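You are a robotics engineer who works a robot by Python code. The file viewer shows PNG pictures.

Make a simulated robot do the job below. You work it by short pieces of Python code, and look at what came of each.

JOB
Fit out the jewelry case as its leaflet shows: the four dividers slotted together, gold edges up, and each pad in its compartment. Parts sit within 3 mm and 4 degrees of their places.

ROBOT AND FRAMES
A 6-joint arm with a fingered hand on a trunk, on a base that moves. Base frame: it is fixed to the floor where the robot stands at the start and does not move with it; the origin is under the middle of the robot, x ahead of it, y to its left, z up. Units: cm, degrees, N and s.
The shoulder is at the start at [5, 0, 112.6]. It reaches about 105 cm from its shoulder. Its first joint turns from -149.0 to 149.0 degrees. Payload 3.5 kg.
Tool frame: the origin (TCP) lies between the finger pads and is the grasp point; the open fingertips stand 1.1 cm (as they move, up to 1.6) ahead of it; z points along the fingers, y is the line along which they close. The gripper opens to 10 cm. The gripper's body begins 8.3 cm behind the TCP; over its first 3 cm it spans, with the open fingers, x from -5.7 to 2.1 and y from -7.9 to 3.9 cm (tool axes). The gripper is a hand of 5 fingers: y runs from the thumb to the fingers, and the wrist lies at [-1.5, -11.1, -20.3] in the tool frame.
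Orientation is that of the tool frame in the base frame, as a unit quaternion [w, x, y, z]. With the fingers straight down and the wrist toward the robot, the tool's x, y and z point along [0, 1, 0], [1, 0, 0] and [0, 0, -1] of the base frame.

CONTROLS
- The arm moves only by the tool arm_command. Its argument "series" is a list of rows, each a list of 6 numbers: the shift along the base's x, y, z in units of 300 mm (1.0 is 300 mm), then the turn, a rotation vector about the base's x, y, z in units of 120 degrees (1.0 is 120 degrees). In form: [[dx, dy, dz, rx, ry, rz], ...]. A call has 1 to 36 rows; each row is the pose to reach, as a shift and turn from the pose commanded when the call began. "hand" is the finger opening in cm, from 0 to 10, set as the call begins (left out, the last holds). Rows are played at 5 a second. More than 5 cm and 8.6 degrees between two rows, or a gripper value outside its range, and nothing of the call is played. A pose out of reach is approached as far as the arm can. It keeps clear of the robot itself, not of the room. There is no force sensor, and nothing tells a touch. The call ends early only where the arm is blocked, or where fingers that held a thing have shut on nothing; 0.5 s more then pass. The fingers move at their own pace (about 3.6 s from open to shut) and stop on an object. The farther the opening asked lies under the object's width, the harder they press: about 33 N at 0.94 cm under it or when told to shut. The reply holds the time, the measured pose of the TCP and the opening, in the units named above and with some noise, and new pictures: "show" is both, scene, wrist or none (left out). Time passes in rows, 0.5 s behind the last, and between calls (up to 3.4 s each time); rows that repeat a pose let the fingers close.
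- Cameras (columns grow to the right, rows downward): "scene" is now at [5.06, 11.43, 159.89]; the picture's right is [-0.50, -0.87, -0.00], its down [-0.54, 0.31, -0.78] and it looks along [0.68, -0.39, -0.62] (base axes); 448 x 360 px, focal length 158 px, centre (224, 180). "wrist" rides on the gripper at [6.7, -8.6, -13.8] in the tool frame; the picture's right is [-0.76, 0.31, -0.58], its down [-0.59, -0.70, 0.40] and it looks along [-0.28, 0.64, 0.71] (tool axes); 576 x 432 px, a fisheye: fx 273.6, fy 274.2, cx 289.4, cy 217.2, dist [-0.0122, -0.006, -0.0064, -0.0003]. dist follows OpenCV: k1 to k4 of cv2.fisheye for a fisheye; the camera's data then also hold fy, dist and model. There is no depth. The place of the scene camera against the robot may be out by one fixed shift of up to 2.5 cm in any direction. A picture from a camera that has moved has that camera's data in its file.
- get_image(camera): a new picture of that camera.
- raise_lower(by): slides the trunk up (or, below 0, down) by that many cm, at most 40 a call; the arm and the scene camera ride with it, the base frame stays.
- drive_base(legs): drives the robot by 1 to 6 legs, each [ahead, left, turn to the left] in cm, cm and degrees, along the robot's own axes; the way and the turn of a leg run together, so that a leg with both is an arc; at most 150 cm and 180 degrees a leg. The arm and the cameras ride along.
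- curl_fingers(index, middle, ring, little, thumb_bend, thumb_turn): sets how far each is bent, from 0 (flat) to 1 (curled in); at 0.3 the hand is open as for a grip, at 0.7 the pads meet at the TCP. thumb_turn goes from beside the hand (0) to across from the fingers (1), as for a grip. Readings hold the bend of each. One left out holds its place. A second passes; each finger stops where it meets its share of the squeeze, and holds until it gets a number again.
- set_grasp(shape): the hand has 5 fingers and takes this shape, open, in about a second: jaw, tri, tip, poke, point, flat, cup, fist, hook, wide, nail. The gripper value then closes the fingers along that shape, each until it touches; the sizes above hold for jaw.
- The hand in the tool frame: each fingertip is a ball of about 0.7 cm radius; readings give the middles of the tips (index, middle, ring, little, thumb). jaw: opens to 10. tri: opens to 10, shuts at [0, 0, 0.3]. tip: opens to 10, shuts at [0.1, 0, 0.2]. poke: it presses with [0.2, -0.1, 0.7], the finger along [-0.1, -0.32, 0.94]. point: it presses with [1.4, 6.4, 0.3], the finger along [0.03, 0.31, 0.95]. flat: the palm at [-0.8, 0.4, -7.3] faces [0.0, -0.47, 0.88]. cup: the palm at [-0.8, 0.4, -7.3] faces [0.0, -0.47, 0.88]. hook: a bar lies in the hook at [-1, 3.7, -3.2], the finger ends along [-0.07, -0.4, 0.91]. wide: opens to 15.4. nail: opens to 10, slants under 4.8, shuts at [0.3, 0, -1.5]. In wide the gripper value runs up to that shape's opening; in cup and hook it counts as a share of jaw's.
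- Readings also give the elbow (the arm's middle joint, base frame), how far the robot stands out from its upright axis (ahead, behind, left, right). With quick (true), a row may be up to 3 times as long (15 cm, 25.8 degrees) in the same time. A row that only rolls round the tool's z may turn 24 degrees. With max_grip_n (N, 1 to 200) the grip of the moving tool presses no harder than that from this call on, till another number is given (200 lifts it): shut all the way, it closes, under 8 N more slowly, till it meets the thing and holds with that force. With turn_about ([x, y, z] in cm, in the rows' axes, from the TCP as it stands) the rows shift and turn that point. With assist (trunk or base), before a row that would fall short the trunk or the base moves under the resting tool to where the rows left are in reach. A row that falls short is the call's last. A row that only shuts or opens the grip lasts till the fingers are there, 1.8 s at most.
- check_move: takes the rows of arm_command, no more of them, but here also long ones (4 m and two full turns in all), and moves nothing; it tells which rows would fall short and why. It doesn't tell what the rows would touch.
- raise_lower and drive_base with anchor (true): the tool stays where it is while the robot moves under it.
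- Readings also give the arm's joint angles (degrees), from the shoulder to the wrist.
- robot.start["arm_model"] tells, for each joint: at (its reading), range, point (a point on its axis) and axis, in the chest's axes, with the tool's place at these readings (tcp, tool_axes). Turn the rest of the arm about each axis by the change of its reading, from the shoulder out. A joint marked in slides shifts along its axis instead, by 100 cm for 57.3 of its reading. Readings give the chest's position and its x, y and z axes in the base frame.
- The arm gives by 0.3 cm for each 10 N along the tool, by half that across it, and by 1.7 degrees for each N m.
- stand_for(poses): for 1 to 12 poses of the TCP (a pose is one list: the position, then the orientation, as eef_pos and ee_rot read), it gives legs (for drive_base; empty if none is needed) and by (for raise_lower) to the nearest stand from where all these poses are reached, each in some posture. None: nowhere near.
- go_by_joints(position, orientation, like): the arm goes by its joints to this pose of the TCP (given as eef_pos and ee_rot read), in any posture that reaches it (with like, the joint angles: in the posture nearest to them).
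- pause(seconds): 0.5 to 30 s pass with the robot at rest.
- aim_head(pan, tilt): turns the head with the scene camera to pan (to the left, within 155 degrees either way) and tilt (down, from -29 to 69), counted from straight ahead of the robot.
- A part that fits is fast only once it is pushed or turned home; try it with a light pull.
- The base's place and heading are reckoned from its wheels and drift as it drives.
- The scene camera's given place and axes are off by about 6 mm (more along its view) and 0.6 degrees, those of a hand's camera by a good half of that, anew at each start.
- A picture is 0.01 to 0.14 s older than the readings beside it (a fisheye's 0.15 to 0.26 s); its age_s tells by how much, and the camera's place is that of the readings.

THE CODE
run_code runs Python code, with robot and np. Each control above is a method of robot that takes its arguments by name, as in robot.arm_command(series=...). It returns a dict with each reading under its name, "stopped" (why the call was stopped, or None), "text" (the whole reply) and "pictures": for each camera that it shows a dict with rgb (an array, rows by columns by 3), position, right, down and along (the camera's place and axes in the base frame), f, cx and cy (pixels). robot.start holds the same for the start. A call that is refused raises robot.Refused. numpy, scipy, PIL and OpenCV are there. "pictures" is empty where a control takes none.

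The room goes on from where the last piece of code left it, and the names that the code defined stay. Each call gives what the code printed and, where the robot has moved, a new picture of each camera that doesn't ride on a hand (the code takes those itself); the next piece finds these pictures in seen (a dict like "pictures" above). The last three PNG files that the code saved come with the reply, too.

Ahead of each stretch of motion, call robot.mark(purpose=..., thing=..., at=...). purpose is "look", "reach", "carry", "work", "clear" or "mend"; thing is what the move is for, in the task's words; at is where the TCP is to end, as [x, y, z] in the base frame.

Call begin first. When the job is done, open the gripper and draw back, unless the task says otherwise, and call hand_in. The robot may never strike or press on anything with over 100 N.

Request:
begin()

```text
The code runs in /workdir/runs/start0.
t: 0.0
eef_pos: [44.26, -45.21, 114.9]
ee_rot: [0.0, 0.707, 0.707, 0.0]
finger_gap: 9.99
shape: jaw
bend: [0.3, 0.3, 0.3, 0.3, 0.3, 0.98]
fingertips: [[0.63, 5.51, -0.06], [-1.11, 5.67, 0.36], [-2.79, 5.68, -0.04], [-4.29, 5.32, -2.11], [0.05, -5.8, 0.29]]
joint angles: [59.0, 112.6, 0.0, 6.3, 31.1, -91.2, -52.4]
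elbow: [28.39, -38.96, 131.37]
trunk travel left (down, up): [-62.1, 8.9]
robot x, y, heading: [-0.06, -0.06, 0.2]
stands out: [51.3, 31.0, 31.0, 52.0]
chest position: [0.07, -0.08, 112.63]
chest axes: [[1.0, 0.0, -0.0001], [0.0, 1.0, 0.0005], [0.0001, -0.0005, 1.0]]
head pan, tilt: [-29.9, 38.6]
at 0 s; pictures: scene
```

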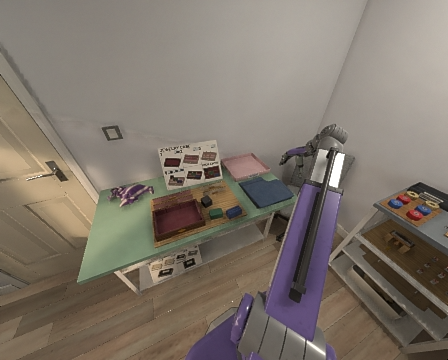

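```python
from PIL import Image
import cv2
print(robot.start.keys())
print(robot.start['arm_model'])
r=robot.get_image(camera='scene')
p=r['pictures']['scene']
print({k:v for k,v in p.items() if k!='rgb'})
im=Image.fromarray(p['rgb'])
im.crop((130,120,310,260)).resize((1440,1120),Image.LANCZOS).save('s0.png')
r=robot.get_image(camera='wrist')
w=r['pictures']['wrist']
print({k:v for k,v in w.items() if k!='rgb'})
Image.fromarray(w['rgb']).resize((1152,864),Image.LANCZOS).save('w0.png')
```

```text
dict_keys(['stopped', 'text', 't', 'eef_pos', 'ee_rot', 'finger_gap', 'shape', 'bend', 'fingertips', 'joint angles', 'elbow', 'trunk travel left (down, up)', 'robot x, y, heading', 'stands out', 'chest position', 'chest axes', 'head pan, tilt', 'pictures', 'arm_model'])
{'at': [59.03, 112.6, 0.0, 6.31, 31.06, -91.21, -52.35], 'range': [[-147.0, 147.0], [38.0, 138.0], [0.0, 0.0], [0.0, 19.0], [-164.0, 164.0], [-115.0, 115.0], [-172.0, 172.0]], 'point': [[4.99, 0.04, -12.97], [4.98, 0.05, 0.03], [22.08, -28.44, 13.88], [28.27, -38.75, 18.89], [28.27, -38.75, 18.89], [33.02, -46.66, 22.74], [36.93, -46.66, 17.55]], 'axis': [[0.0001, -0.0005, -1.0], [-0.8575, -0.5145, 0.0001], [0.0, 0.0, 0.0], [0.4749, -0.7914, 0.3848], [0.4749, -0.7914, 0.3848], [-0.6324, -0.611, -0.4762], [0.6018, -0.0005, -0.7986]], 'slides': [False, False, False, True, False, False, False], 'tcp': [44.14, -45.17, 2.45], 'tool_axes': [[0.0001, 1.0, -0.0006], [1.0, -0.0001, 0.0], [0.0, -0.0006, -1.0]]}
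{'position': array([  5.06,  11.43, 159.89]), 'right': array([-4.987e-01, -8.668e-01, -3.000e-04]), 'down': array([-0.5405,  0.3112, -0.7817]), 'along': array([ 0.6776, -0.3897, -0.6237]), 'f': 158.1, 'cx': 224.0, 'cy': 180.0, 'age_s': 0.029}
{'position': array([ 35.63, -38.51, 128.86]), 'right': array([ 0.3061, -0.757 ,  0.5773]), 'down': array([-0.7036, -0.5884, -0.3984]), 'along': array([ 0.6414, -0.2843, -0.7126]), 'f': 273.6, 'cx': 289.4, 'cy': 217.2, 'fy': 274.2, 'dist': array([-0.0122, -0.006 , -0.0064, -0.0003]), 'model': 'fisheye', 'age_s': 0.235}
at 0 s; pictures: s0.png, w0.png
```

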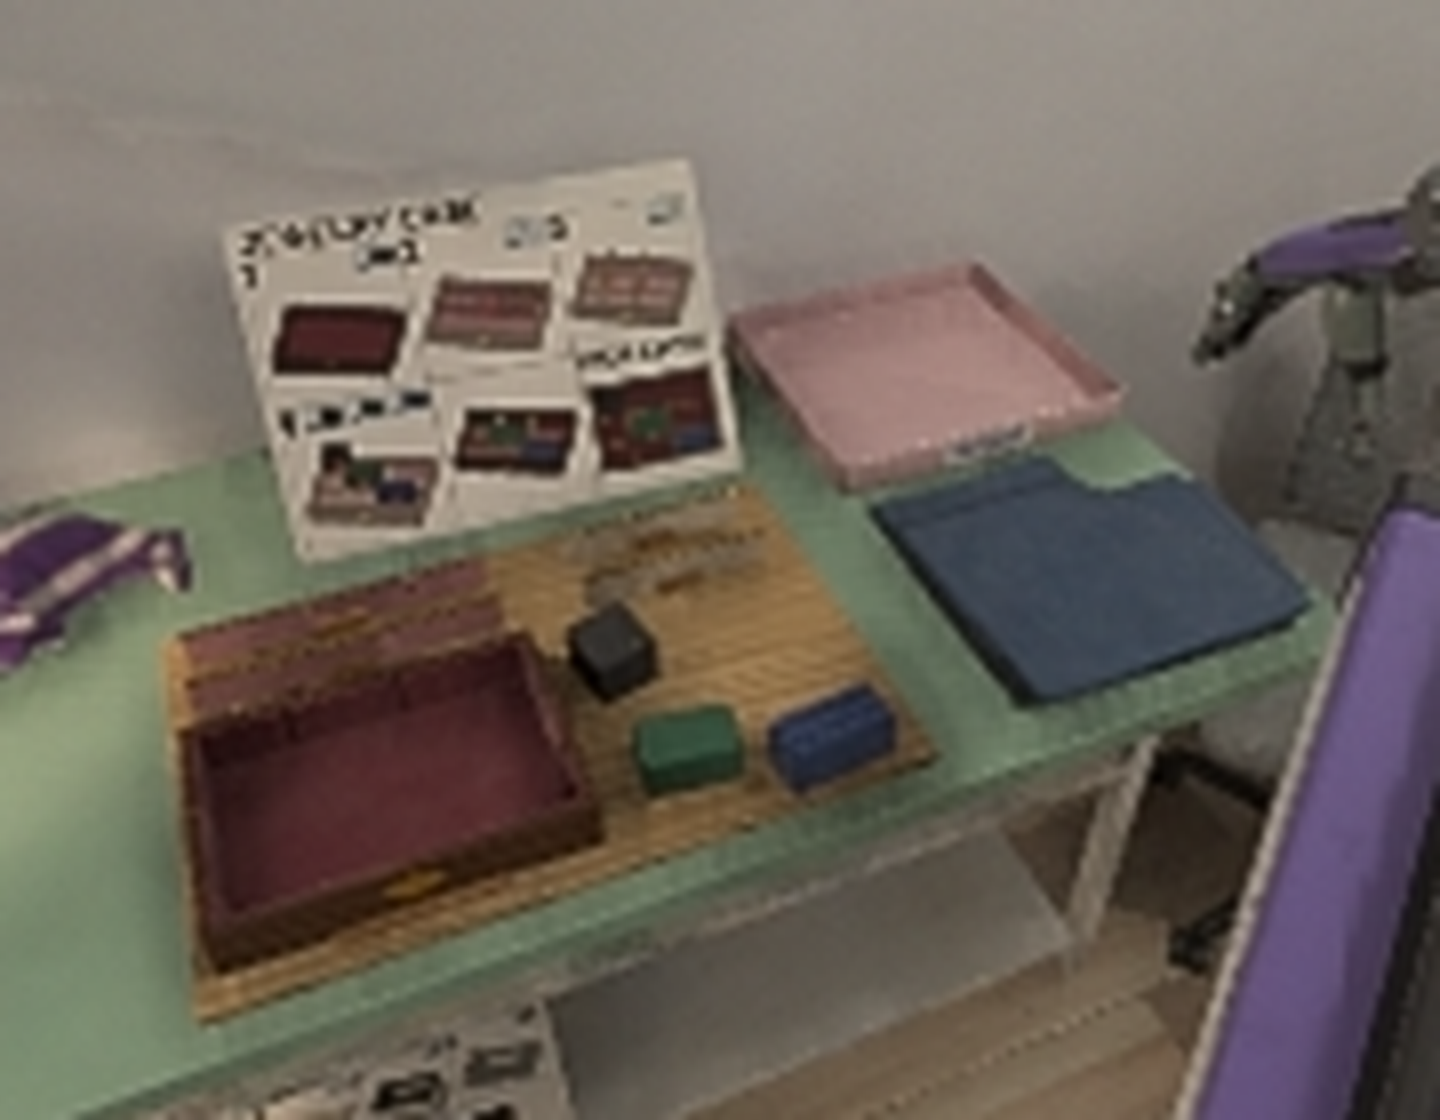

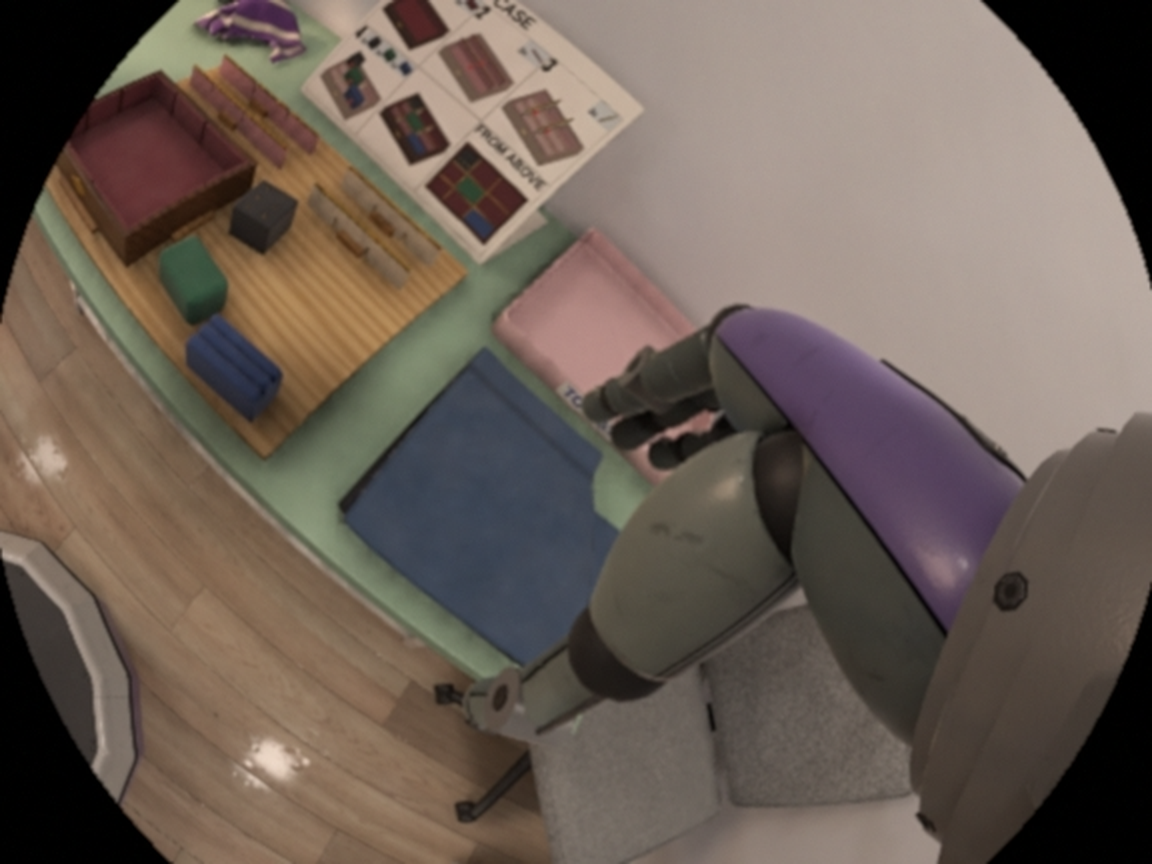

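```python
from scipy.spatial.transform import Rotation as Rot
from scipy.optimize import least_squares
np.set_printoptions(precision=2,suppress=True,linewidth=150)
def camR(p):
    R=np.stack([p['right'],p['down'],p['along']],1).astype(float)
    u,s,vt=np.linalg.svd(R); return u@vt
def proj(p,P):
    P=np.asarray(P,float); c=(P-np.asarray(p['position']))@camR(p)
    if p.get('model')=='fisheye':
        rr=np.hypot(c[...,0],c[...,1])+1e-12; th=np.arctan2(rr,c[...,2]); k=p['dist']
        td=th*(1+k[0]*th**2+k[1]*th**4+k[2]*th**6+k[3]*th**8)
        return np.stack([p['cx']+p['f']*td*c[...,0]/rr,p['cy']+p['fy']*td*c[...,1]/rr],-1)
    return np.stack([p['cx']+p['f']*c[...,0]/c[...,2],p['cy']+p['f']*c[...,1]/c[...,2]],-1)
def ray(p,uv):
    u,v=uv
    if p.get('model')=='fisheye':
        x=(u-p['cx'])/p['f'];y=(v-p['cy'])/p['fy'];td=np.hypot(x,y)+1e-12;k=p['dist'];th=td
        for i in range(20): th=td/(1+k[0]*th**2+k[1]*th**4+k[2]*th**6+k[3]*th**8)
        d=np.array([np.sin(th)*x/td,np.sin(th)*y/td,np.cos(th)])
    else:
        d=np.array([(u-p['cx'])/p['f'],(v-p['cy'])/p['f'],1]);d/=np.linalg.norm(d)
    return camR(p)@d
def onz(p,uv,z):
    d=ray(p,uv);o=np.asarray(p['position'],float);return o+d*(z-o[2])/d[2]
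def tri(obs):
    A=np.zeros((3,3));b=np.zeros(3)
    for p,uv in obs:
        d=ray(p,uv);M=np.eye(3)-np.outer(d,d);A+=M;b+=M@np.asarray(p['position'])
    X=np.linalg.solve(A,b)
    return X,[float(np.round(np.linalg.norm(proj(p,X)-np.array(uv)),1)) for p,uv in obs]
def avg(cam,n=8):
    ps=[robot.get_image(camera=cam)['pictures'][cam] for i in range(n)]
    q=dict(ps[-1]); q['rgb']=np.mean([x['rgb'].astype(np.float32) for x in ps],0)
    for k in ['position','right','down','along']: q[k]=np.mean([x[k] for x in ps],0)
    return q
def u8(a): return np.clip(a,0,255).astype(np.uint8)
def crop(p,box,s,name,grid=10,gain=1.0,pts=None,lines=None):
    x0,y0,x1,y1=box
    a=np.asarray(p['rgb'],np.float32)[y0:y1,x0:x1]
    a=cv2.resize(a,None,fx=s,fy=s,interpolation=cv2.INTER_CUBIC)
    a=u8(a*gain).copy()
    if grid:
        for x in range((x0//grid+1)*grid,x1,grid):
            X=int((x-x0+.5)*s); cv2.line(a,(X,0),(X,8),(255,255,0),1); cv2.putText(a,str(x),(X-12,20),0,0.4,(255,255,0),1)
        for y in range((y0//grid+1)*grid,y1,grid):
            Y=int((y-y0+.5)*s); cv2.line(a,(0,Y),(8,Y),(255,255,0),1); cv2.putText(a,str(y),(10,Y+4),0,0.4,(255,255,0),1)
    f=lambda uv:(int(round((uv[0]-x0+.5)*s)),int(round((uv[1]-y0+.5)*s)))
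    if pts is not None:
        for P in pts: cv2.circle(a,f(proj(p,P)),3,(0,255,255),1)
    if lines is not None:
        for A,B in lines:
            L=proj(p,np.linspace(A,B,12))
            for i in range(11): cv2.line(a,f(L[i]),f(L[i+1]),(0,255,255),1,cv2.LINE_AA)
    Image.fromarray(a).save(name)
def plane(p,O,U,V,w,h,s,name=None,gain=1.0):
    uu,vv=np.meshgrid(np.arange(int(w*s))/s,np.arange(int(h*s))/s)
    P=np.asarray(O,float)+uu[...,None]*np.asarray(U,float)+vv[...,None]*np.asarray(V,float)
    m=proj(p,P).astype(np.float32)
    a=u8(cv2.remap(np.asarray(p['rgb'],np.float32),m[...,0],m[...,1],cv2.INTER_CUBIC)*gain)
    if name: Image.fromarray(a).save(name)
    return a
def top(p,z,xr,yr,s,name=None,gain=1.0,step=2):
    a=plane(p,[xr[1],yr[1],z],[0,-1,0],[-1,0,0],yr[1]-yr[0],xr[1]-xr[0],s,gain=gain).copy()
    for y in range(int(np.ceil(yr[0])),int(yr[1])+1):
        if y%step: continue
        X=int(round((yr[1]-y)*s)); cv2.line(a,(X,0),(X,8),(255,255,0),1); cv2.putText(a,str(y),(X-10,20),0,0.4,(255,255,0),1)
    for x in range(int(np.ceil(xr[0])),int(xr[1])+1):
        if x%step: continue
        Y=int(round((xr[1]-x)*s)); cv2.line(a,(0,Y),(8,Y),(255,255,0),1); cv2.putText(a,str(x),(10,Y+4),0,0.4,(255,255,0),1)
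    if name: Image.fromarray(a).save(name)
    return a
S0=avg('scene');W0=avg('wrist')
print(robot.get_image(camera='scene')['text'])
crop(S0,(140,130,260,255),10,'s0.png',gain=1.3)
crop(W0,(10,0,330,240),4,'w0.png',grid=20,gain=1.3)
```

```text
taken
at 0 s; pictures: s0.png, w0.png
```

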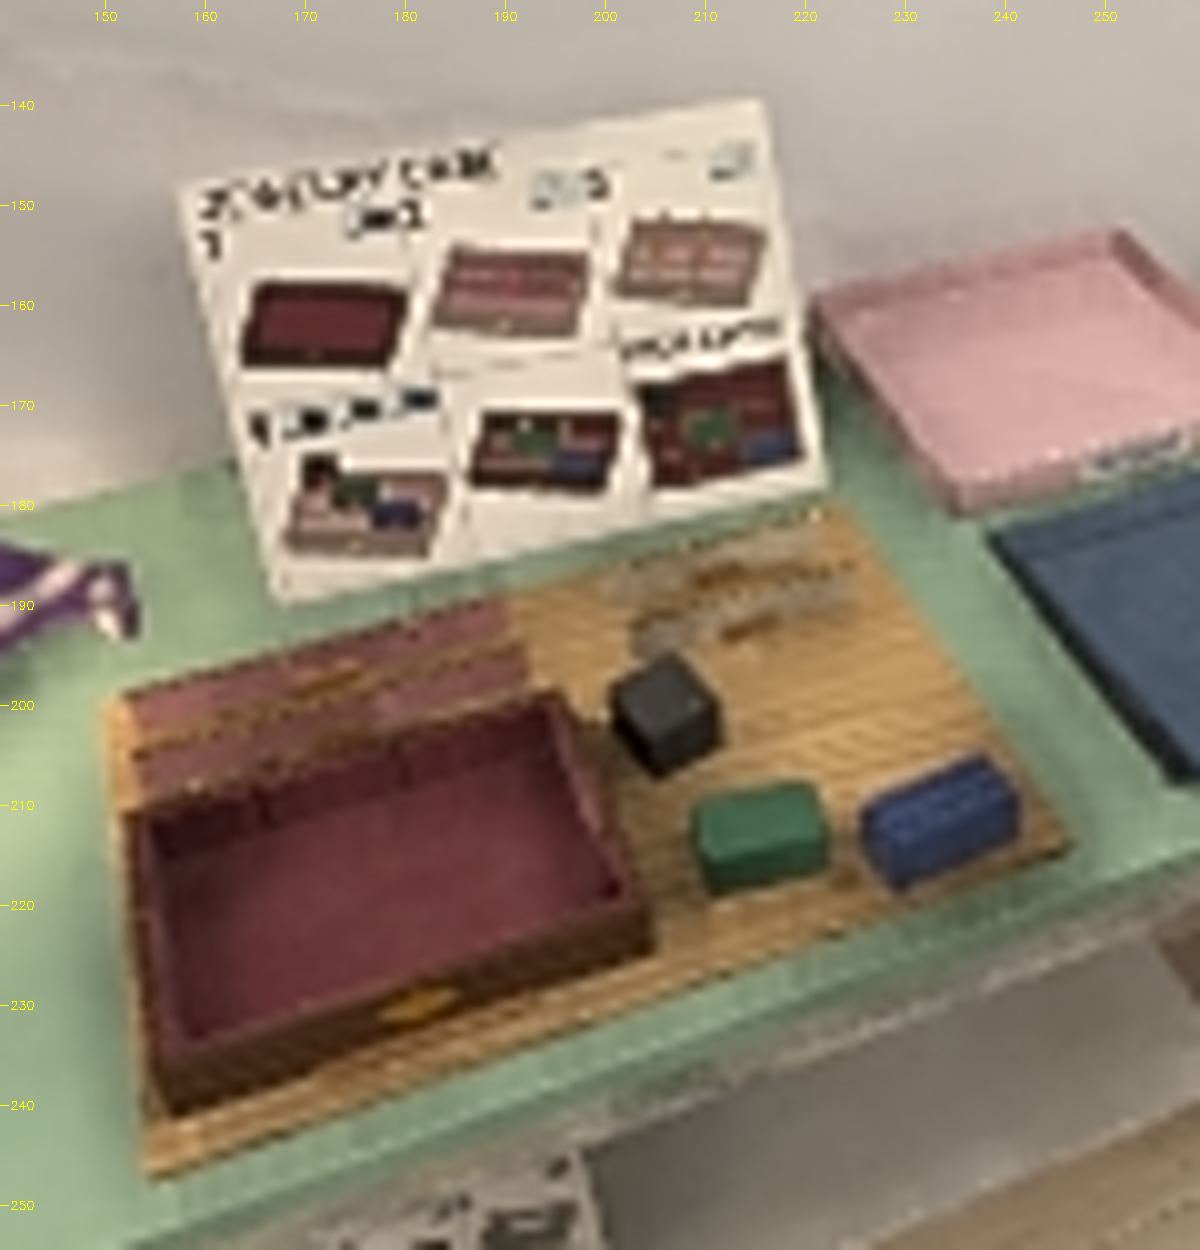

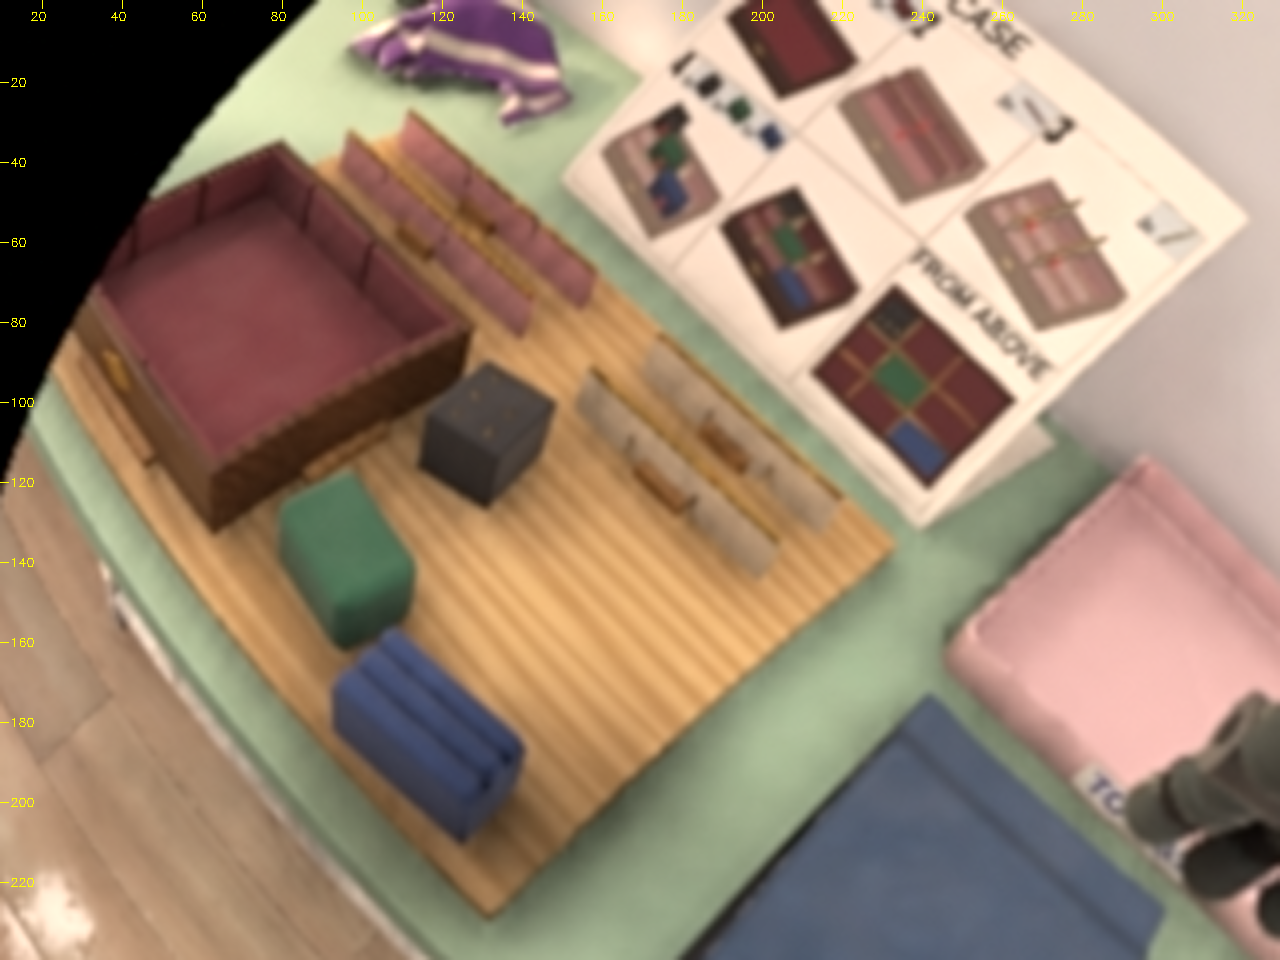

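```python
def sp(x,y): return (140+x/10-.5,130+y/10-.5)
def wp(x,y): return (10+x/4-.5,y/4-.5)
pts={'boardFR':((1072,845),(490,916)),'boardBR':((845,503),(895,543)),'leafTR':((762,98),(1250,217)),'leafBR':((829,483),(921,528)),'leafBL':((278,605),(561,180)),
'caseFRtop':((648,905),(205,470)),'caseFRbot':((655,950),(215,532)),'caseBRtop':((560,690),(472,325)),'caseBLtop':((122,815),(282,141)),'blackN':((660,780),(487,508))}
T={}
for k,(a,b) in pts.items():
    T[k],e=tri([(S0,sp(*a)),(W0,wp(*b))]);print(k,T[k],e)
U=T['leafBR']-T['leafBL'];wd=np.linalg.norm(U);U/=wd
V=T['leafBR']-T['leafTR'];h=np.linalg.norm(V);V/=h
plane(W0,T['leafTR']-U*wd-U-V,U,V,wd+2,h+2,30,'leaf.png',1.2)
```

```text
boardFR [ 51.92 -31.22  84.35] [0.2, 0.7]
boardBR [ 84.82 -34.68  85.76] [0.9, 2.9]
leafTR [103.74 -37.99 109.13] [1.7, 5.0]
leafBR [ 88.17 -35.19  85.13] [0.9, 3.0]
leafBL [97.71  4.78 83.03] [1.1, 2.7]
caseFRtop [57.33 -6.23 88.44] [0.3, 0.9]
caseFRbot [57.67 -6.43 83.81] [0.3, 0.8]
caseBRtop [74.91 -8.2  88.4 ] [0.6, 1.9]
caseBLtop [78.8  17.71 87.51] [0.9, 2.1]
blackN [ 73.39 -13.61  78.54] [0.5, 1.4]
at 0 s; pictures: leaf.png
```

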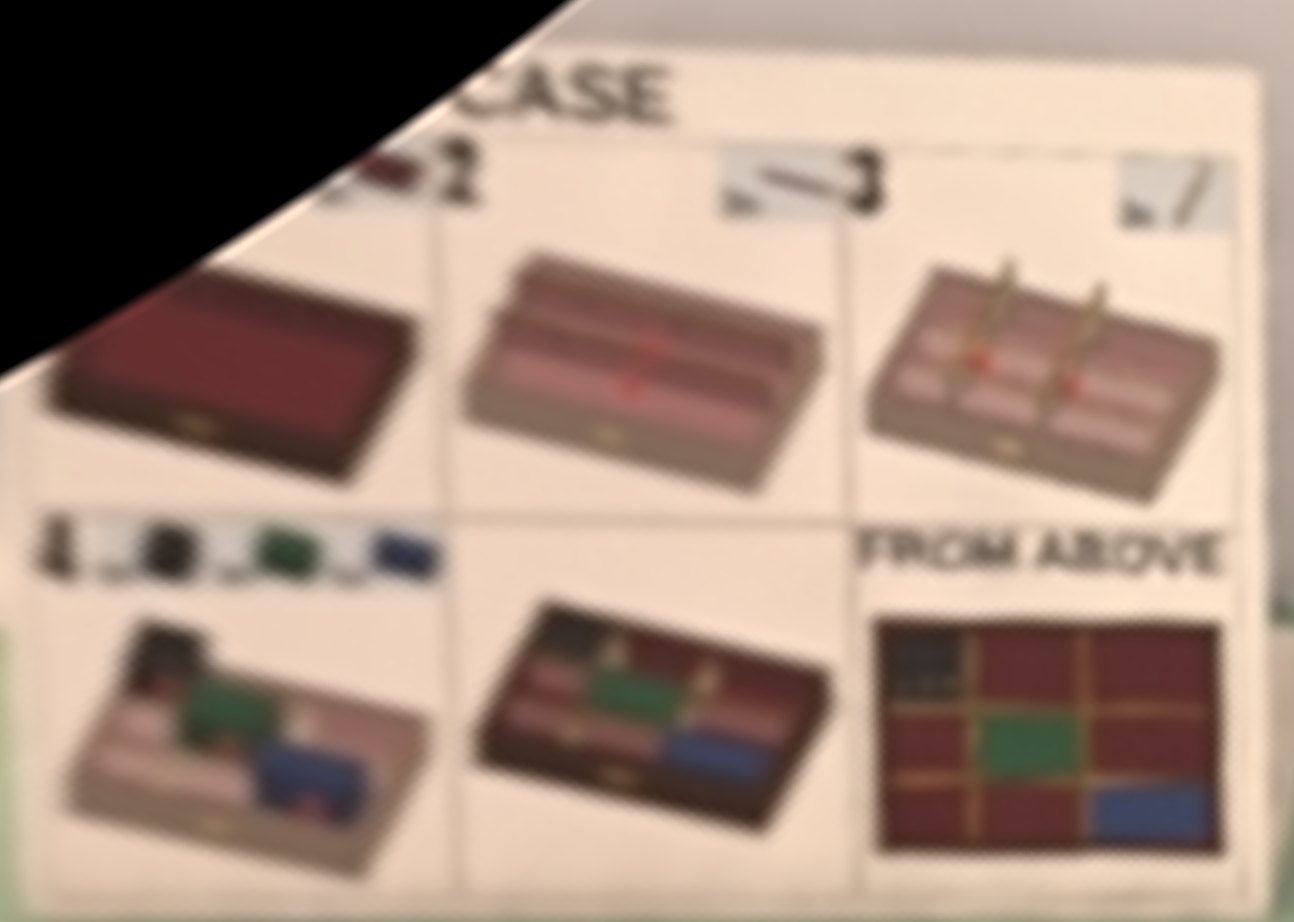

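```python
top(W0,84.3,(48,98),(-38,28),20,'t0.png',1.2)
top(S0,84.3,(48,98),(-38,28),20,'t1.png',1.3)
crop(W0,(85,20,235,155),8,'w0.png',grid=10,gain=1.3)
```

```text
at 0 s; pictures: t0.png, t1.png, w0.png
```

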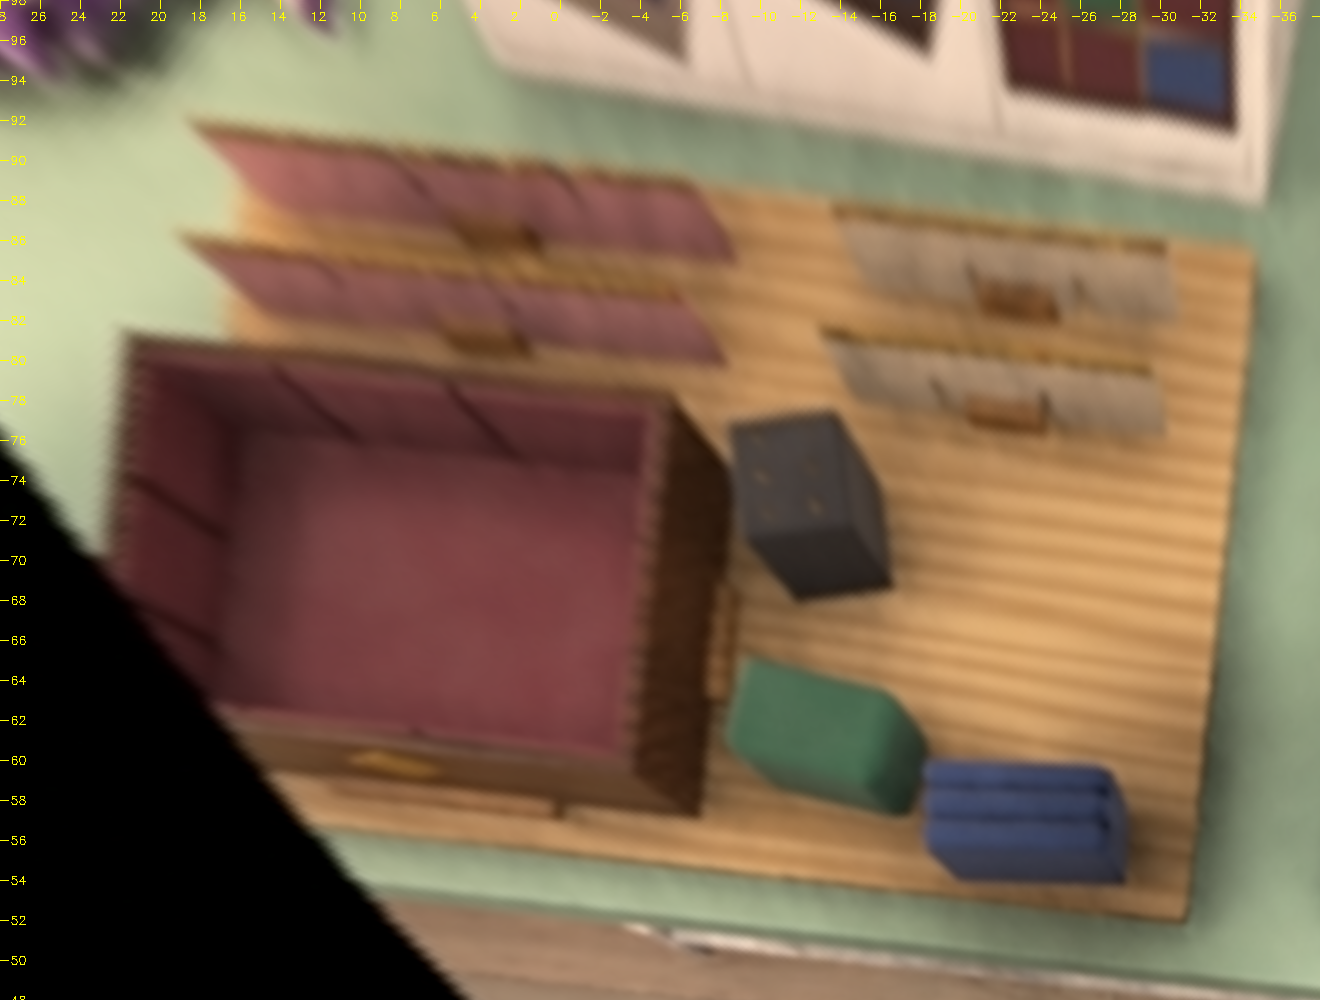

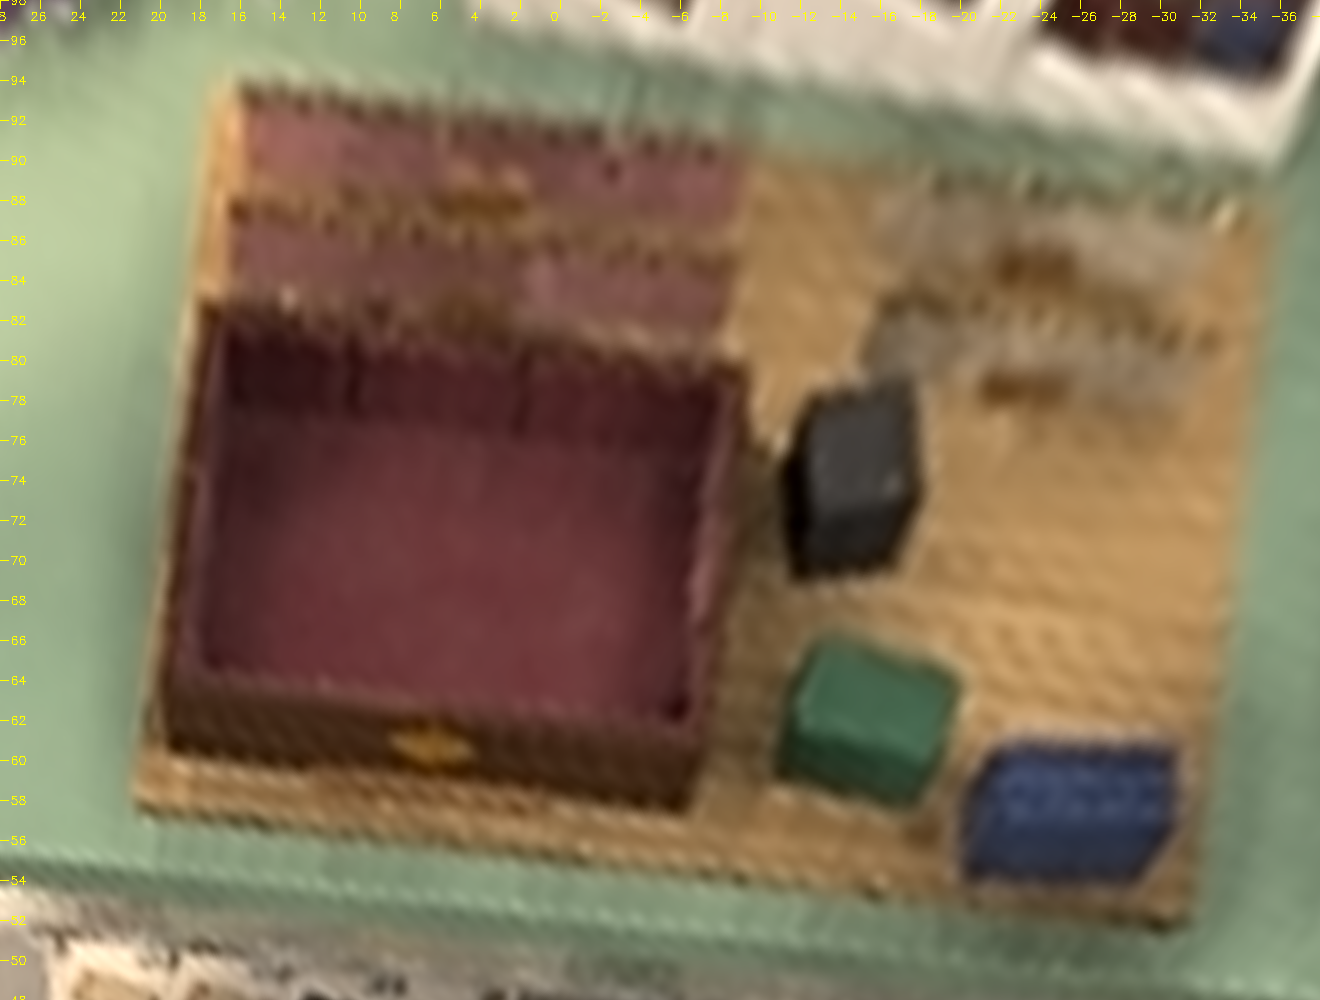

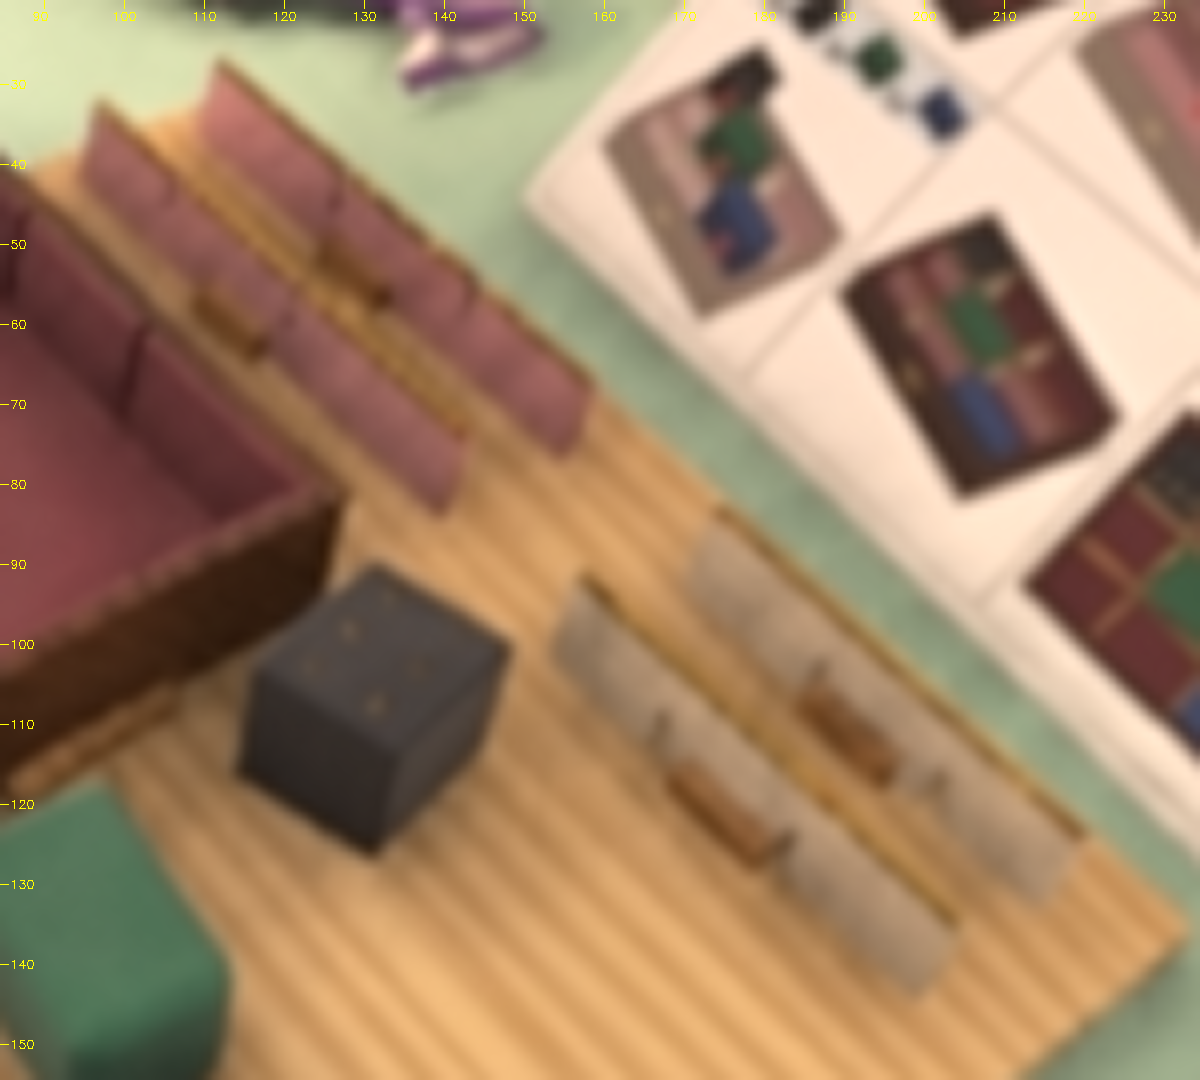

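```python
AM=robot.start['arm_model']
def fk(q,chest=(0,0,112.6),hd=0):
    R=np.eye(3);t=np.zeros(3)
    for i in range(7):
        a=np.array(AM['axis'][i]);pt=np.array(AM['point'][i]);d=q[i]-AM['at'][i]
        if np.linalg.norm(a)<.5: continue
        a=a/np.linalg.norm(a)
        if AM['slides'][i]: Ri=np.eye(3);ti=a*d*100/57.3
        else: Ri=Rot.from_rotvec(a*np.radians(d)).as_matrix();ti=pt-Ri@pt
        t=R@ti+t;R=R@Ri
    H=Rot.from_euler('z',hd,degrees=True).as_matrix()
    return H@(R@np.array(AM['tcp'])+t)+np.array(chest),H@R@np.array(AM['tool_axes']).T
R0=np.array([[0,1,0],[1,0,0],[0,0,-1.]]).T
def Rz(a): return Rot.from_euler('z',a,degrees=True).as_matrix()
def Rx(a): return Rot.from_euler('x',a,degrees=True).as_matrix()
def Ry(a): return Rot.from_euler('y',a,degrees=True).as_matrix()
def Rt(psi,tx=0,ty=0): return Rz(psi)@R0@Rx(tx)@Ry(ty)
def quat(R):
    q=Rot.from_matrix(R).as_quat();return [float(q[3]),float(q[0]),float(q[1]),float(q[2])]
def q2R(q): return Rot.from_quat([q[1],q[2],q[3],q[0]]).as_matrix()
def simple(P,R,chest):
    W=np.array(P)+R@np.array([-1.5,-11.1,-20.3]);d=W-(np.array(chest)+[5,0,0]);L=np.linalg.norm(d)
    return round(L,1),round(np.degrees(np.arccos(d@(R@np.array([0,.6018,.7986]))/L)),1)
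def ik(P,R,q0,chest,hd=0):
    idx=[0,1,3,4,5,6]
    def f(x):
        q=np.zeros(7);q[idx]=x;p,r=fk(q,chest,hd)
        return np.r_[p-P,30*Rot.from_matrix(r@R.T).as_rotvec()]
    s=least_squares(f,np.array(q0)[idx]);q=np.zeros(7);q[idx]=s.x;return q
poses={'L1':((81,3.5,87.5),-6),'L1back':((70.3,5.5,88),-6),'L1front':((65,6,88),-6),'L1frontup':((65,6,94),-6),'L2':((86.3,3,87.5),-6),'L2r':((86.3,3,87.5),174),'L2front':((65,6,88),174),'L2frontup':((65,6,94),174),'L2backup':((70.3,6,94),174),
'S1':((77.2,-22.3,87.5),-6),'S2':((82.7,-23,87.5),-6),'Sa':((68,10,94),84),'Sb':((68,10,94),-96),'Sc':((67,2,94),84),'Sd':((67,2,94),-96),'green':((60.5,-14.5,88),-15),'blue':((56,-24,88),0),'blueup':((56,-24,94),0),'blueP':((61.5,-2,94),-6)}
for ch in [(0,0,112.6),(0,0,121.5),(-5,0,121.5),(0,25,121.5),(0,-25,121.5),(5,30,121.5)]:
    print(ch,{k:tuple(map(float,simple(P,Rt(a),ch))) for k,(P,a) in poses.items()})
```

```text
(0, 0, 112.6) {'L1': (65.1, 49.3), 'L1back': (54.5, 49.4), 'L1front': (49.3, 49.1), 'L1frontup': (49.2, 56.0), 'L2': (70.3, 49.5), 'L2r': (92.7, 123.6), 'L2front': (71.6, 122.8), 'L2frontup': (71.5, 127.5), 'L2backup': (76.8, 127.5), 'S1': (65.2, 50.2), 'S2': (70.6, 50.3), 'Sa': (63.4, 88.3), 'Sb': (66.2, 105.8), 'Sc': (63.0, 92.7), 'Sd': (63.1, 102.0), 'green': (46.5, 47.7), 'blue': (47.5, 54.7), 'blueup': (47.4, 61.4), 'blueP': (45.4, 55.2)}
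(0, 0, 121.5) {'L1': (66.3, 41.7), 'L1back': (55.9, 40.4), 'L1front': (50.9, 39.3), 'L1frontup': (49.7, 45.8), 'L2': (71.5, 42.5), 'L2r': (93.6, 118.2), 'L2front': (72.7, 115.8), 'L2frontup': (71.8, 120.5), 'L2backup': (77.1, 120.9), 'S1': (66.5, 42.7), 'S2': (71.8, 43.3), 'Sa': (63.8, 81.9), 'Sb': (66.5, 99.4), 'Sc': (63.4, 86.2), 'Sd': (63.5, 95.4), 'green': (48.1, 37.1), 'blue': (49.2, 45.3), 'blueup': (47.9, 51.6), 'blueP': (45.9, 44.1)}
(-5, 0, 121.5) {'L1': (71.2, 42.5), 'L1back': (60.8, 41.4), 'L1front': (55.7, 40.4), 'L1frontup': (54.6, 46.5), 'L2': (76.4, 43.2), 'L2r': (98.5, 118.6), 'L2front': (77.6, 116.5), 'L2frontup': (76.8, 120.9), 'L2backup': (82.1, 121.3), 'S1': (71.1, 43.2), 'S2': (76.5, 43.8), 'Sa': (68.7, 82.2), 'Sb': (71.3, 99.0), 'Sc': (68.3, 86.2), 'Sd': (68.3, 95.3), 'green': (52.8, 38.5), 'blue': (53.3, 45.2), 'blueup': (52.1, 51.1), 'blueP': (50.9, 44.9)}
(0, 25, 121.5) {'L1': (69.7, 42.9), 'L1back': (59.1, 41.7), 'L1front': (54.1, 40.8), 'L1frontup': (53.0, 46.9), 'L2': (74.8, 43.5), 'L2r': (96.0, 118.5), 'L2front': (74.8, 116.4), 'L2frontup': (74.0, 121.0), 'L2backup': (79.1, 121.4), 'S1': (78.6, 50.1), 'S2': (83.3, 49.8), 'Sa': (68.9, 94.9), 'Sb': (63.2, 86.3), 'Sc': (71.5, 98.7), 'Sd': (63.2, 81.9), 'green': (60.0, 45.2), 'blue': (65.7, 58.3), 'blueup': (64.8, 62.6), 'blueP': (53.4, 49.6)}
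(0, -25, 121.5) {'L1': (72.0, 48.2), 'L1back': (63.3, 49.6), 'L1front': (59.1, 50.2), 'L1frontup': (58.1, 55.3), 'L2': (76.6, 48.1), 'L2r': (97.7, 115.9), 'L2front': (78.9, 112.4), 'L2frontup': (78.1, 116.5), 'L2backup': (83.0, 117.3), 'S1': (62.6, 40.9), 'S2': (67.9, 41.8), 'Sa': (68.0, 69.4), 'Sb': (78.2, 109.3), 'Sc': (64.7, 72.8), 'Sd': (72.9, 106.7), 'green': (47.8, 43.8), 'blue': (42.0, 34.7), 'blueup': (40.5, 42.8), 'blueP': (51.2, 52.1)}
(5, 30, 121.5) {'L1': (67.0, 43.7), 'L1back': (56.6, 42.8), 'L1front': (51.8, 42.4), 'L1frontup': (50.6, 48.6), 'L2': (71.9, 44.1), 'L2r': (92.5, 117.8), 'L2front': (71.5, 115.3), 'L2frontup': (70.7, 120.0), 'L2backup': (75.7, 120.6), 'S1': (78.1, 52.3), 'S2': (82.6, 51.8), 'Sa': (66.5, 98.0), 'Sb': (58.8, 82.8), 'Sc': (69.8, 101.7), 'Sd': (59.5, 78.1), 'green': (59.8, 47.9), 'blue': (66.9, 61.9), 'blueup': (66.0, 66.1), 'blueP': (52.2, 52.3)}
at 0 s; pictures: none, as the robot has not moved
```

```python
for uv in [(222,347),(232,405)]: print('caster',onz(W0,uv,3))
for uv in [(266,380),(274,430)]: print('seat',onz(W0,uv,47))
for uv in [(264,240),(139,294),(328,262),(400,350)]: print('leg',onz(S0,uv,0))
for uv in [(78,282),(295,201)]: print('table',onz(S0,uv,83))
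a=top(S0,0,(-60,110),(-150,60),4,gain=1.4,step=10);b=top(W0,0,(-60,110),(-150,60),4,gain=1.2,step=10)
Image.fromarray(np.hstack([a,b])).save('fl.png')
for ch in [(7,-37,121.3),(9,-40,121.3)]:
    print(ch,{k:tuple(map(float,simple(P,Rt(a),ch))) for k,(P,a) in poses.items()})
ch=(8,-38,121.3)
q=ik(np.array((86.3,3,94)),Rt(-6),[-35,85,0,12,0,-60,0],ch);print(q)
for sgn in (1,-1):
    qq=q
    for s in np.linspace(0,1,7):
        qq=ik(np.array((86.3,3,94))*(1-s)+s*np.array((65,6,94)),Rt(-6+sgn*180*s),qq,ch);print(sgn,qq)
```

```text
caster [ 57.38 -83.54   3.  ]
caster [ 32.37 -99.97   3.  ]
seat [ 45.98 -86.56  47.  ]
seat [ 29.6  -96.58  47.  ]
leg [ 65.22 -73.84   0.  ]
leg [79.94 51.93  0.  ]
leg [  15.82 -112.6     0.  ]
leg [-45.02 -99.93   0.  ]
table [58.88 53.13 83.  ]
table [ 45.41 -66.51  83.  ]
(7, -37, 121.3) {'L1': (71.7, 53.3), 'L1back': (64.5, 56.2), 'L1front': (61.1, 57.6), 'L1frontup': (60.1, 62.3), 'L2': (75.7, 52.6), 'L2r': (95.5, 113.4), 'L2front': (78.5, 108.8), 'L2frontup': (77.8, 112.8), 'L2backup': (82.2, 113.9), 'S1': (57.5, 42.8), 'S2': (62.5, 43.3), 'Sa': (67.1, 62.9), 'Sb': (80.8, 113.9), 'Sc': (62.3, 65.6), 'Sd': (74.5, 112.0), 'green': (46.3, 52.1), 'blue': (37.2, 35.8), 'blueup': (35.5, 44.4), 'blueP': (52.1, 59.7)}
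(9, -40, 121.3) {'L1': (71.8, 54.7), 'L1back': (65.1, 58.0), 'L1front': (62.0, 59.6), 'L1frontup': (61.0, 64.2), 'L2': (75.7, 53.9), 'L2r': (95.0, 112.6), 'L2front': (78.6, 107.7), 'L2frontup': (77.9, 111.6), 'L2backup': (82.2, 112.8), 'S1': (56.5, 43.7), 'S2': (61.4, 44.0), 'Sa': (67.1, 61.3), 'Sb': (81.7, 114.9), 'Sc': (62.0, 63.8), 'Sd': (75.2, 113.2), 'green': (46.3, 54.7), 'blue': (36.5, 37.5), 'blueup': (34.8, 46.0), 'blueP': (52.8, 61.8)}
[-33.2   84.59   0.    15.2  -26.83 -57.34  48.35]
1 [-33.2   84.59   0.    15.2  -26.83 -57.34  48.35]
1 [-30.57  84.26   0.    12.77  -5.32 -47.56   8.86]
1 [-27.78  84.17   0.    12.13  19.8  -51.81 -34.01]
1 [-26.38  84.29   0.    12.98  33.71 -66.41 -66.49]
1 [-27.2   84.5    0.    14.57  37.22 -83.69 -90.77]
1 [ -30.23   84.7     0.     16.08   33.98  -99.66 -112.43]
1 [ -35.01   84.8     0.     16.91   25.28 -112.32 -135.06]
-1 [-33.2   84.59   0.    15.2  -26.83 -57.34  48.35]
-1 [-38.    84.72   0.    16.22 -36.55 -76.18  80.29]
-1 [-40.5   84.94   0.    18.12 -35.43 -95.71 106.28]
-1 [ -40.73   85.12    0.     19.8   -26.33 -111.62  132.72]
-1 [ -39.35   85.18    0.     20.41  -10.2  -120.86  162.92]
-1 [ -37.16   85.08    0.     19.48    9.21 -121.02  195.34]
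-1 [ -35.01   84.8     0.     16.91   25.28 -112.32  224.94]
at 0 s; pictures: fl.png
```

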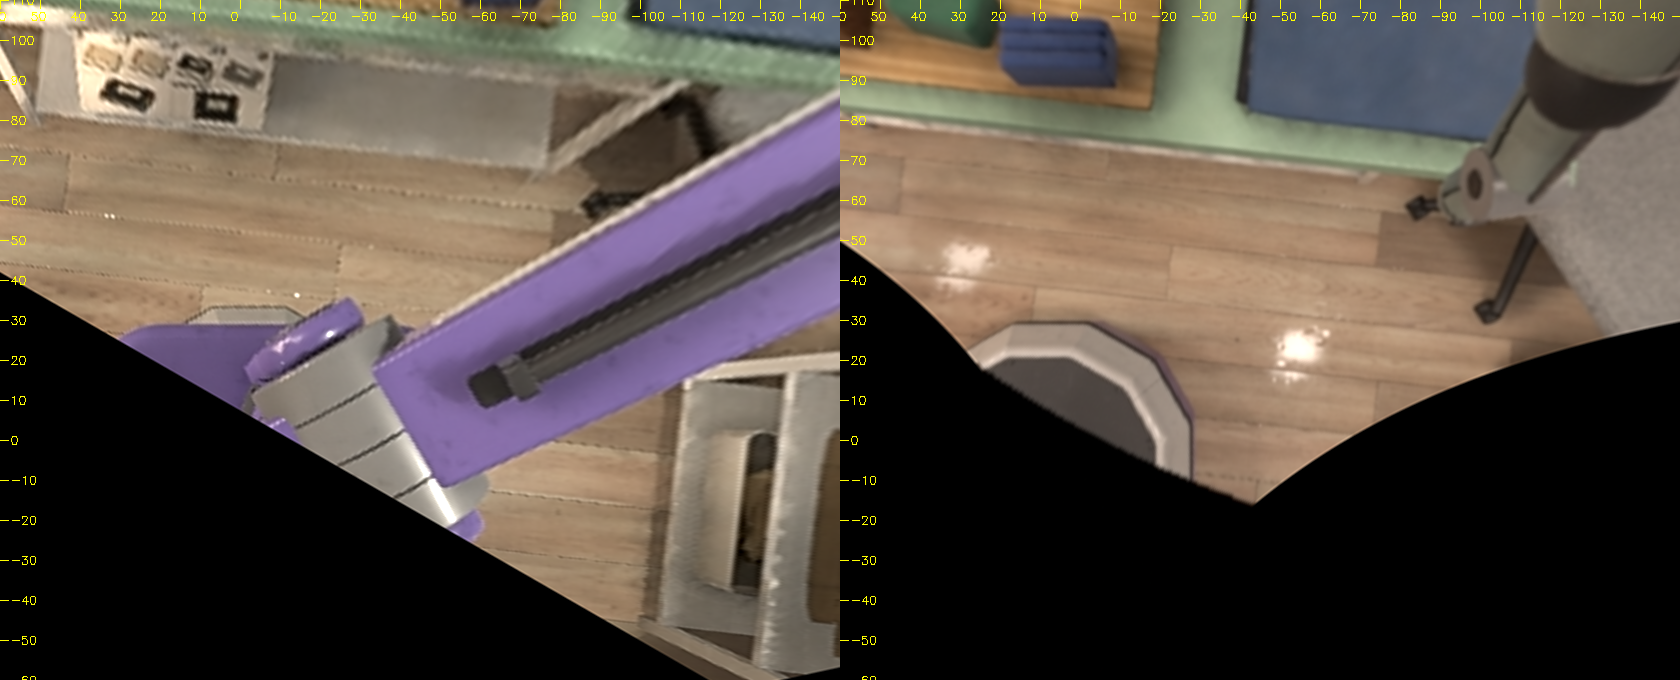

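```python
from scipy.spatial.transform import Slerp
from scipy.interpolate import PchipInterpolator
CP=np.array(robot.start['eef_pos'],float);CR=R0.copy();LAST=robot.start
def mkrows(ways,v=3.0,w=7.0,nmin=3,rnd=0.0,ease=True):
    # ways: list of (P,R); polyline with rounded corners, eased speed
    Ps=[CP]+[np.array(a,float) for a,b in ways];Rs=[CR]+[b for a,b in ways]
    seg=[max(np.linalg.norm(Ps[i+1]-Ps[i])/v,np.degrees(Rot.from_matrix(Rs[i+1]@Rs[i].T).magnitude())/w,1e-3) for i in range(len(ways))]
    s=np.r_[0,np.cumsum(seg)];sl=Slerp(s,Rot.from_matrix(np.array(Rs)));Ps=np.array(Ps)
    n=max(nmin,int(np.ceil(s[-1]))+(2 if ease else 0))
    wt=np.ones(n)
    if ease and n>=4: wt[0]=wt[-1]=.35;wt[1]=wt[-2]=.75
    ts=np.minimum(np.cumsum(wt)/wt.sum()*s[-1],s[-1])
    rows=[]
    for t in ts:
        h=min(rnd,t,s[-1]-t);tt=np.linspace(t-h,t+h,11)
        P=np.array([np.interp(tt,s,Ps[:,k]).mean() for k in range(3)])
        R=sl(t).as_matrix()
        rows.append([float(x) for x in np.r_[(P-CP)/30,np.degrees(Rot.from_matrix(R@CR.T).as_rotvec())/120]])
    return rows
def rep(r):
    R=q2R(r['ee_rot'])
    print('t',r['t'],'stopped',r['stopped'],'pos',r['eef_pos'],'cmd',CP,'roterr',np.degrees(Rot.from_matrix(R@CR.T).as_rotvec()),'gap',r['finger_gap'],'q',r['joint angles'])
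def go(ways,hand=None,v=3.0,w=7.0,nmin=3,rnd=0.0,hold=0,ease=True,**kw):
    global CP,CR,LAST
    rows=mkrows(ways,v,w,nmin,rnd,ease);rows+= [rows[-1]]*hold
    if hand is not None: kw['hand']=hand
    r=robot.arm_command(series=rows,**kw);LAST=r
    CP=np.array(ways[-1][0],float);CR=ways[-1][1].copy()
    rep(r)
    if r['stopped']: print(r['text'])
    return r
robot.mark(purpose='reach',thing='near long divider',at=[81,3.5,87])
r=robot.set_grasp(shape='tri');print(r['text'])
r=go([((61,-25,107),Rt(-3))],hand=3.0)
W1=avg('wrist')
crop(W1,(0,0,576,432),2,'w.png',grid=40,gain=1.2)
print(r['text'])
```

```text
t: 0.9
eef_pos: [44.26, -45.21, 114.91]
ee_rot: [0.0, 0.707, 0.707, 0.0]
finger_gap: 9.99
shape: tri
bend: [0.31, 0.3, 0.9, 0.92, 0.29, 0.98]
fingertips: [[0.94, 5.49, -0.07], [-0.86, 5.7, 0.42], [-2.4, -1.48, -3.48], [-3.5, -1.4, -4.23], [0.05, -5.8, 0.29]]
joint angles: [59.0, 112.6, 0.0, 6.3, 31.1, -91.2, -52.3]
elbow: [28.39, -38.96, 131.37]
trunk travel left (down, up): [-62.1, 8.9]
robot x, y, heading: [-0.06, -0.06, 0.2]
stands out: [51.3, 31.0, 31.0, 52.0]
chest position: [0.06, -0.08, 112.63]
chest axes: [[1.0, 0.0, -0.0001], [0.0, 1.0, 0.0005], [0.0001, -0.0005, 1.0]]
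head pan, tilt: [-29.9, 38.6]
t 4.2 stopped None pos [60.91, -24.99, 106.91] cmd [ 61. -25. 107.] roterr [0.01 0.32 0.41] gap 2.95 q [30.2, 106.0, 0.0, 3.4, 16.8, -73.2, -27.6]
t: 4.2
eef_pos: [60.91, -24.99, 106.91]
ee_rot: [-0.002, 0.723, 0.691, -0.002]
finger_gap: 2.95
shape: tri
bend: [0.59, 0.58, 0.94, 0.96, 0.59, 1.0]
fingertips: [[0.9, 2.21, 0.35], [-0.85, 2.19, 0.41], [-2.46, -1.74, -4.08], [-3.23, -1.61, -4.93], [0.02, -2.26, 0.22]]
joint angles: [30.2, 106.0, 0.0, 3.4, 16.8, -73.2, -27.6]
elbow: [41.46, -21.16, 124.76]
joints allow a turn about the tool's z of: [120.0, -30.0]
trunk travel left (down, up): [-62.1, 8.9]
robot x, y, heading: [-0.06, -0.06, 0.2]
stands out: [66.5, 31.0, 31.0, 31.4]
chest position: [0.11, -0.03, 112.63]
chest axes: [[1.0, 0.0, -0.0005], [0.0, 1.0, 0.0], [0.0005, 0.0, 1.0]]
head pan, tilt: [-29.9, 38.6]
at 4 s; pictures: scene, w.png
```

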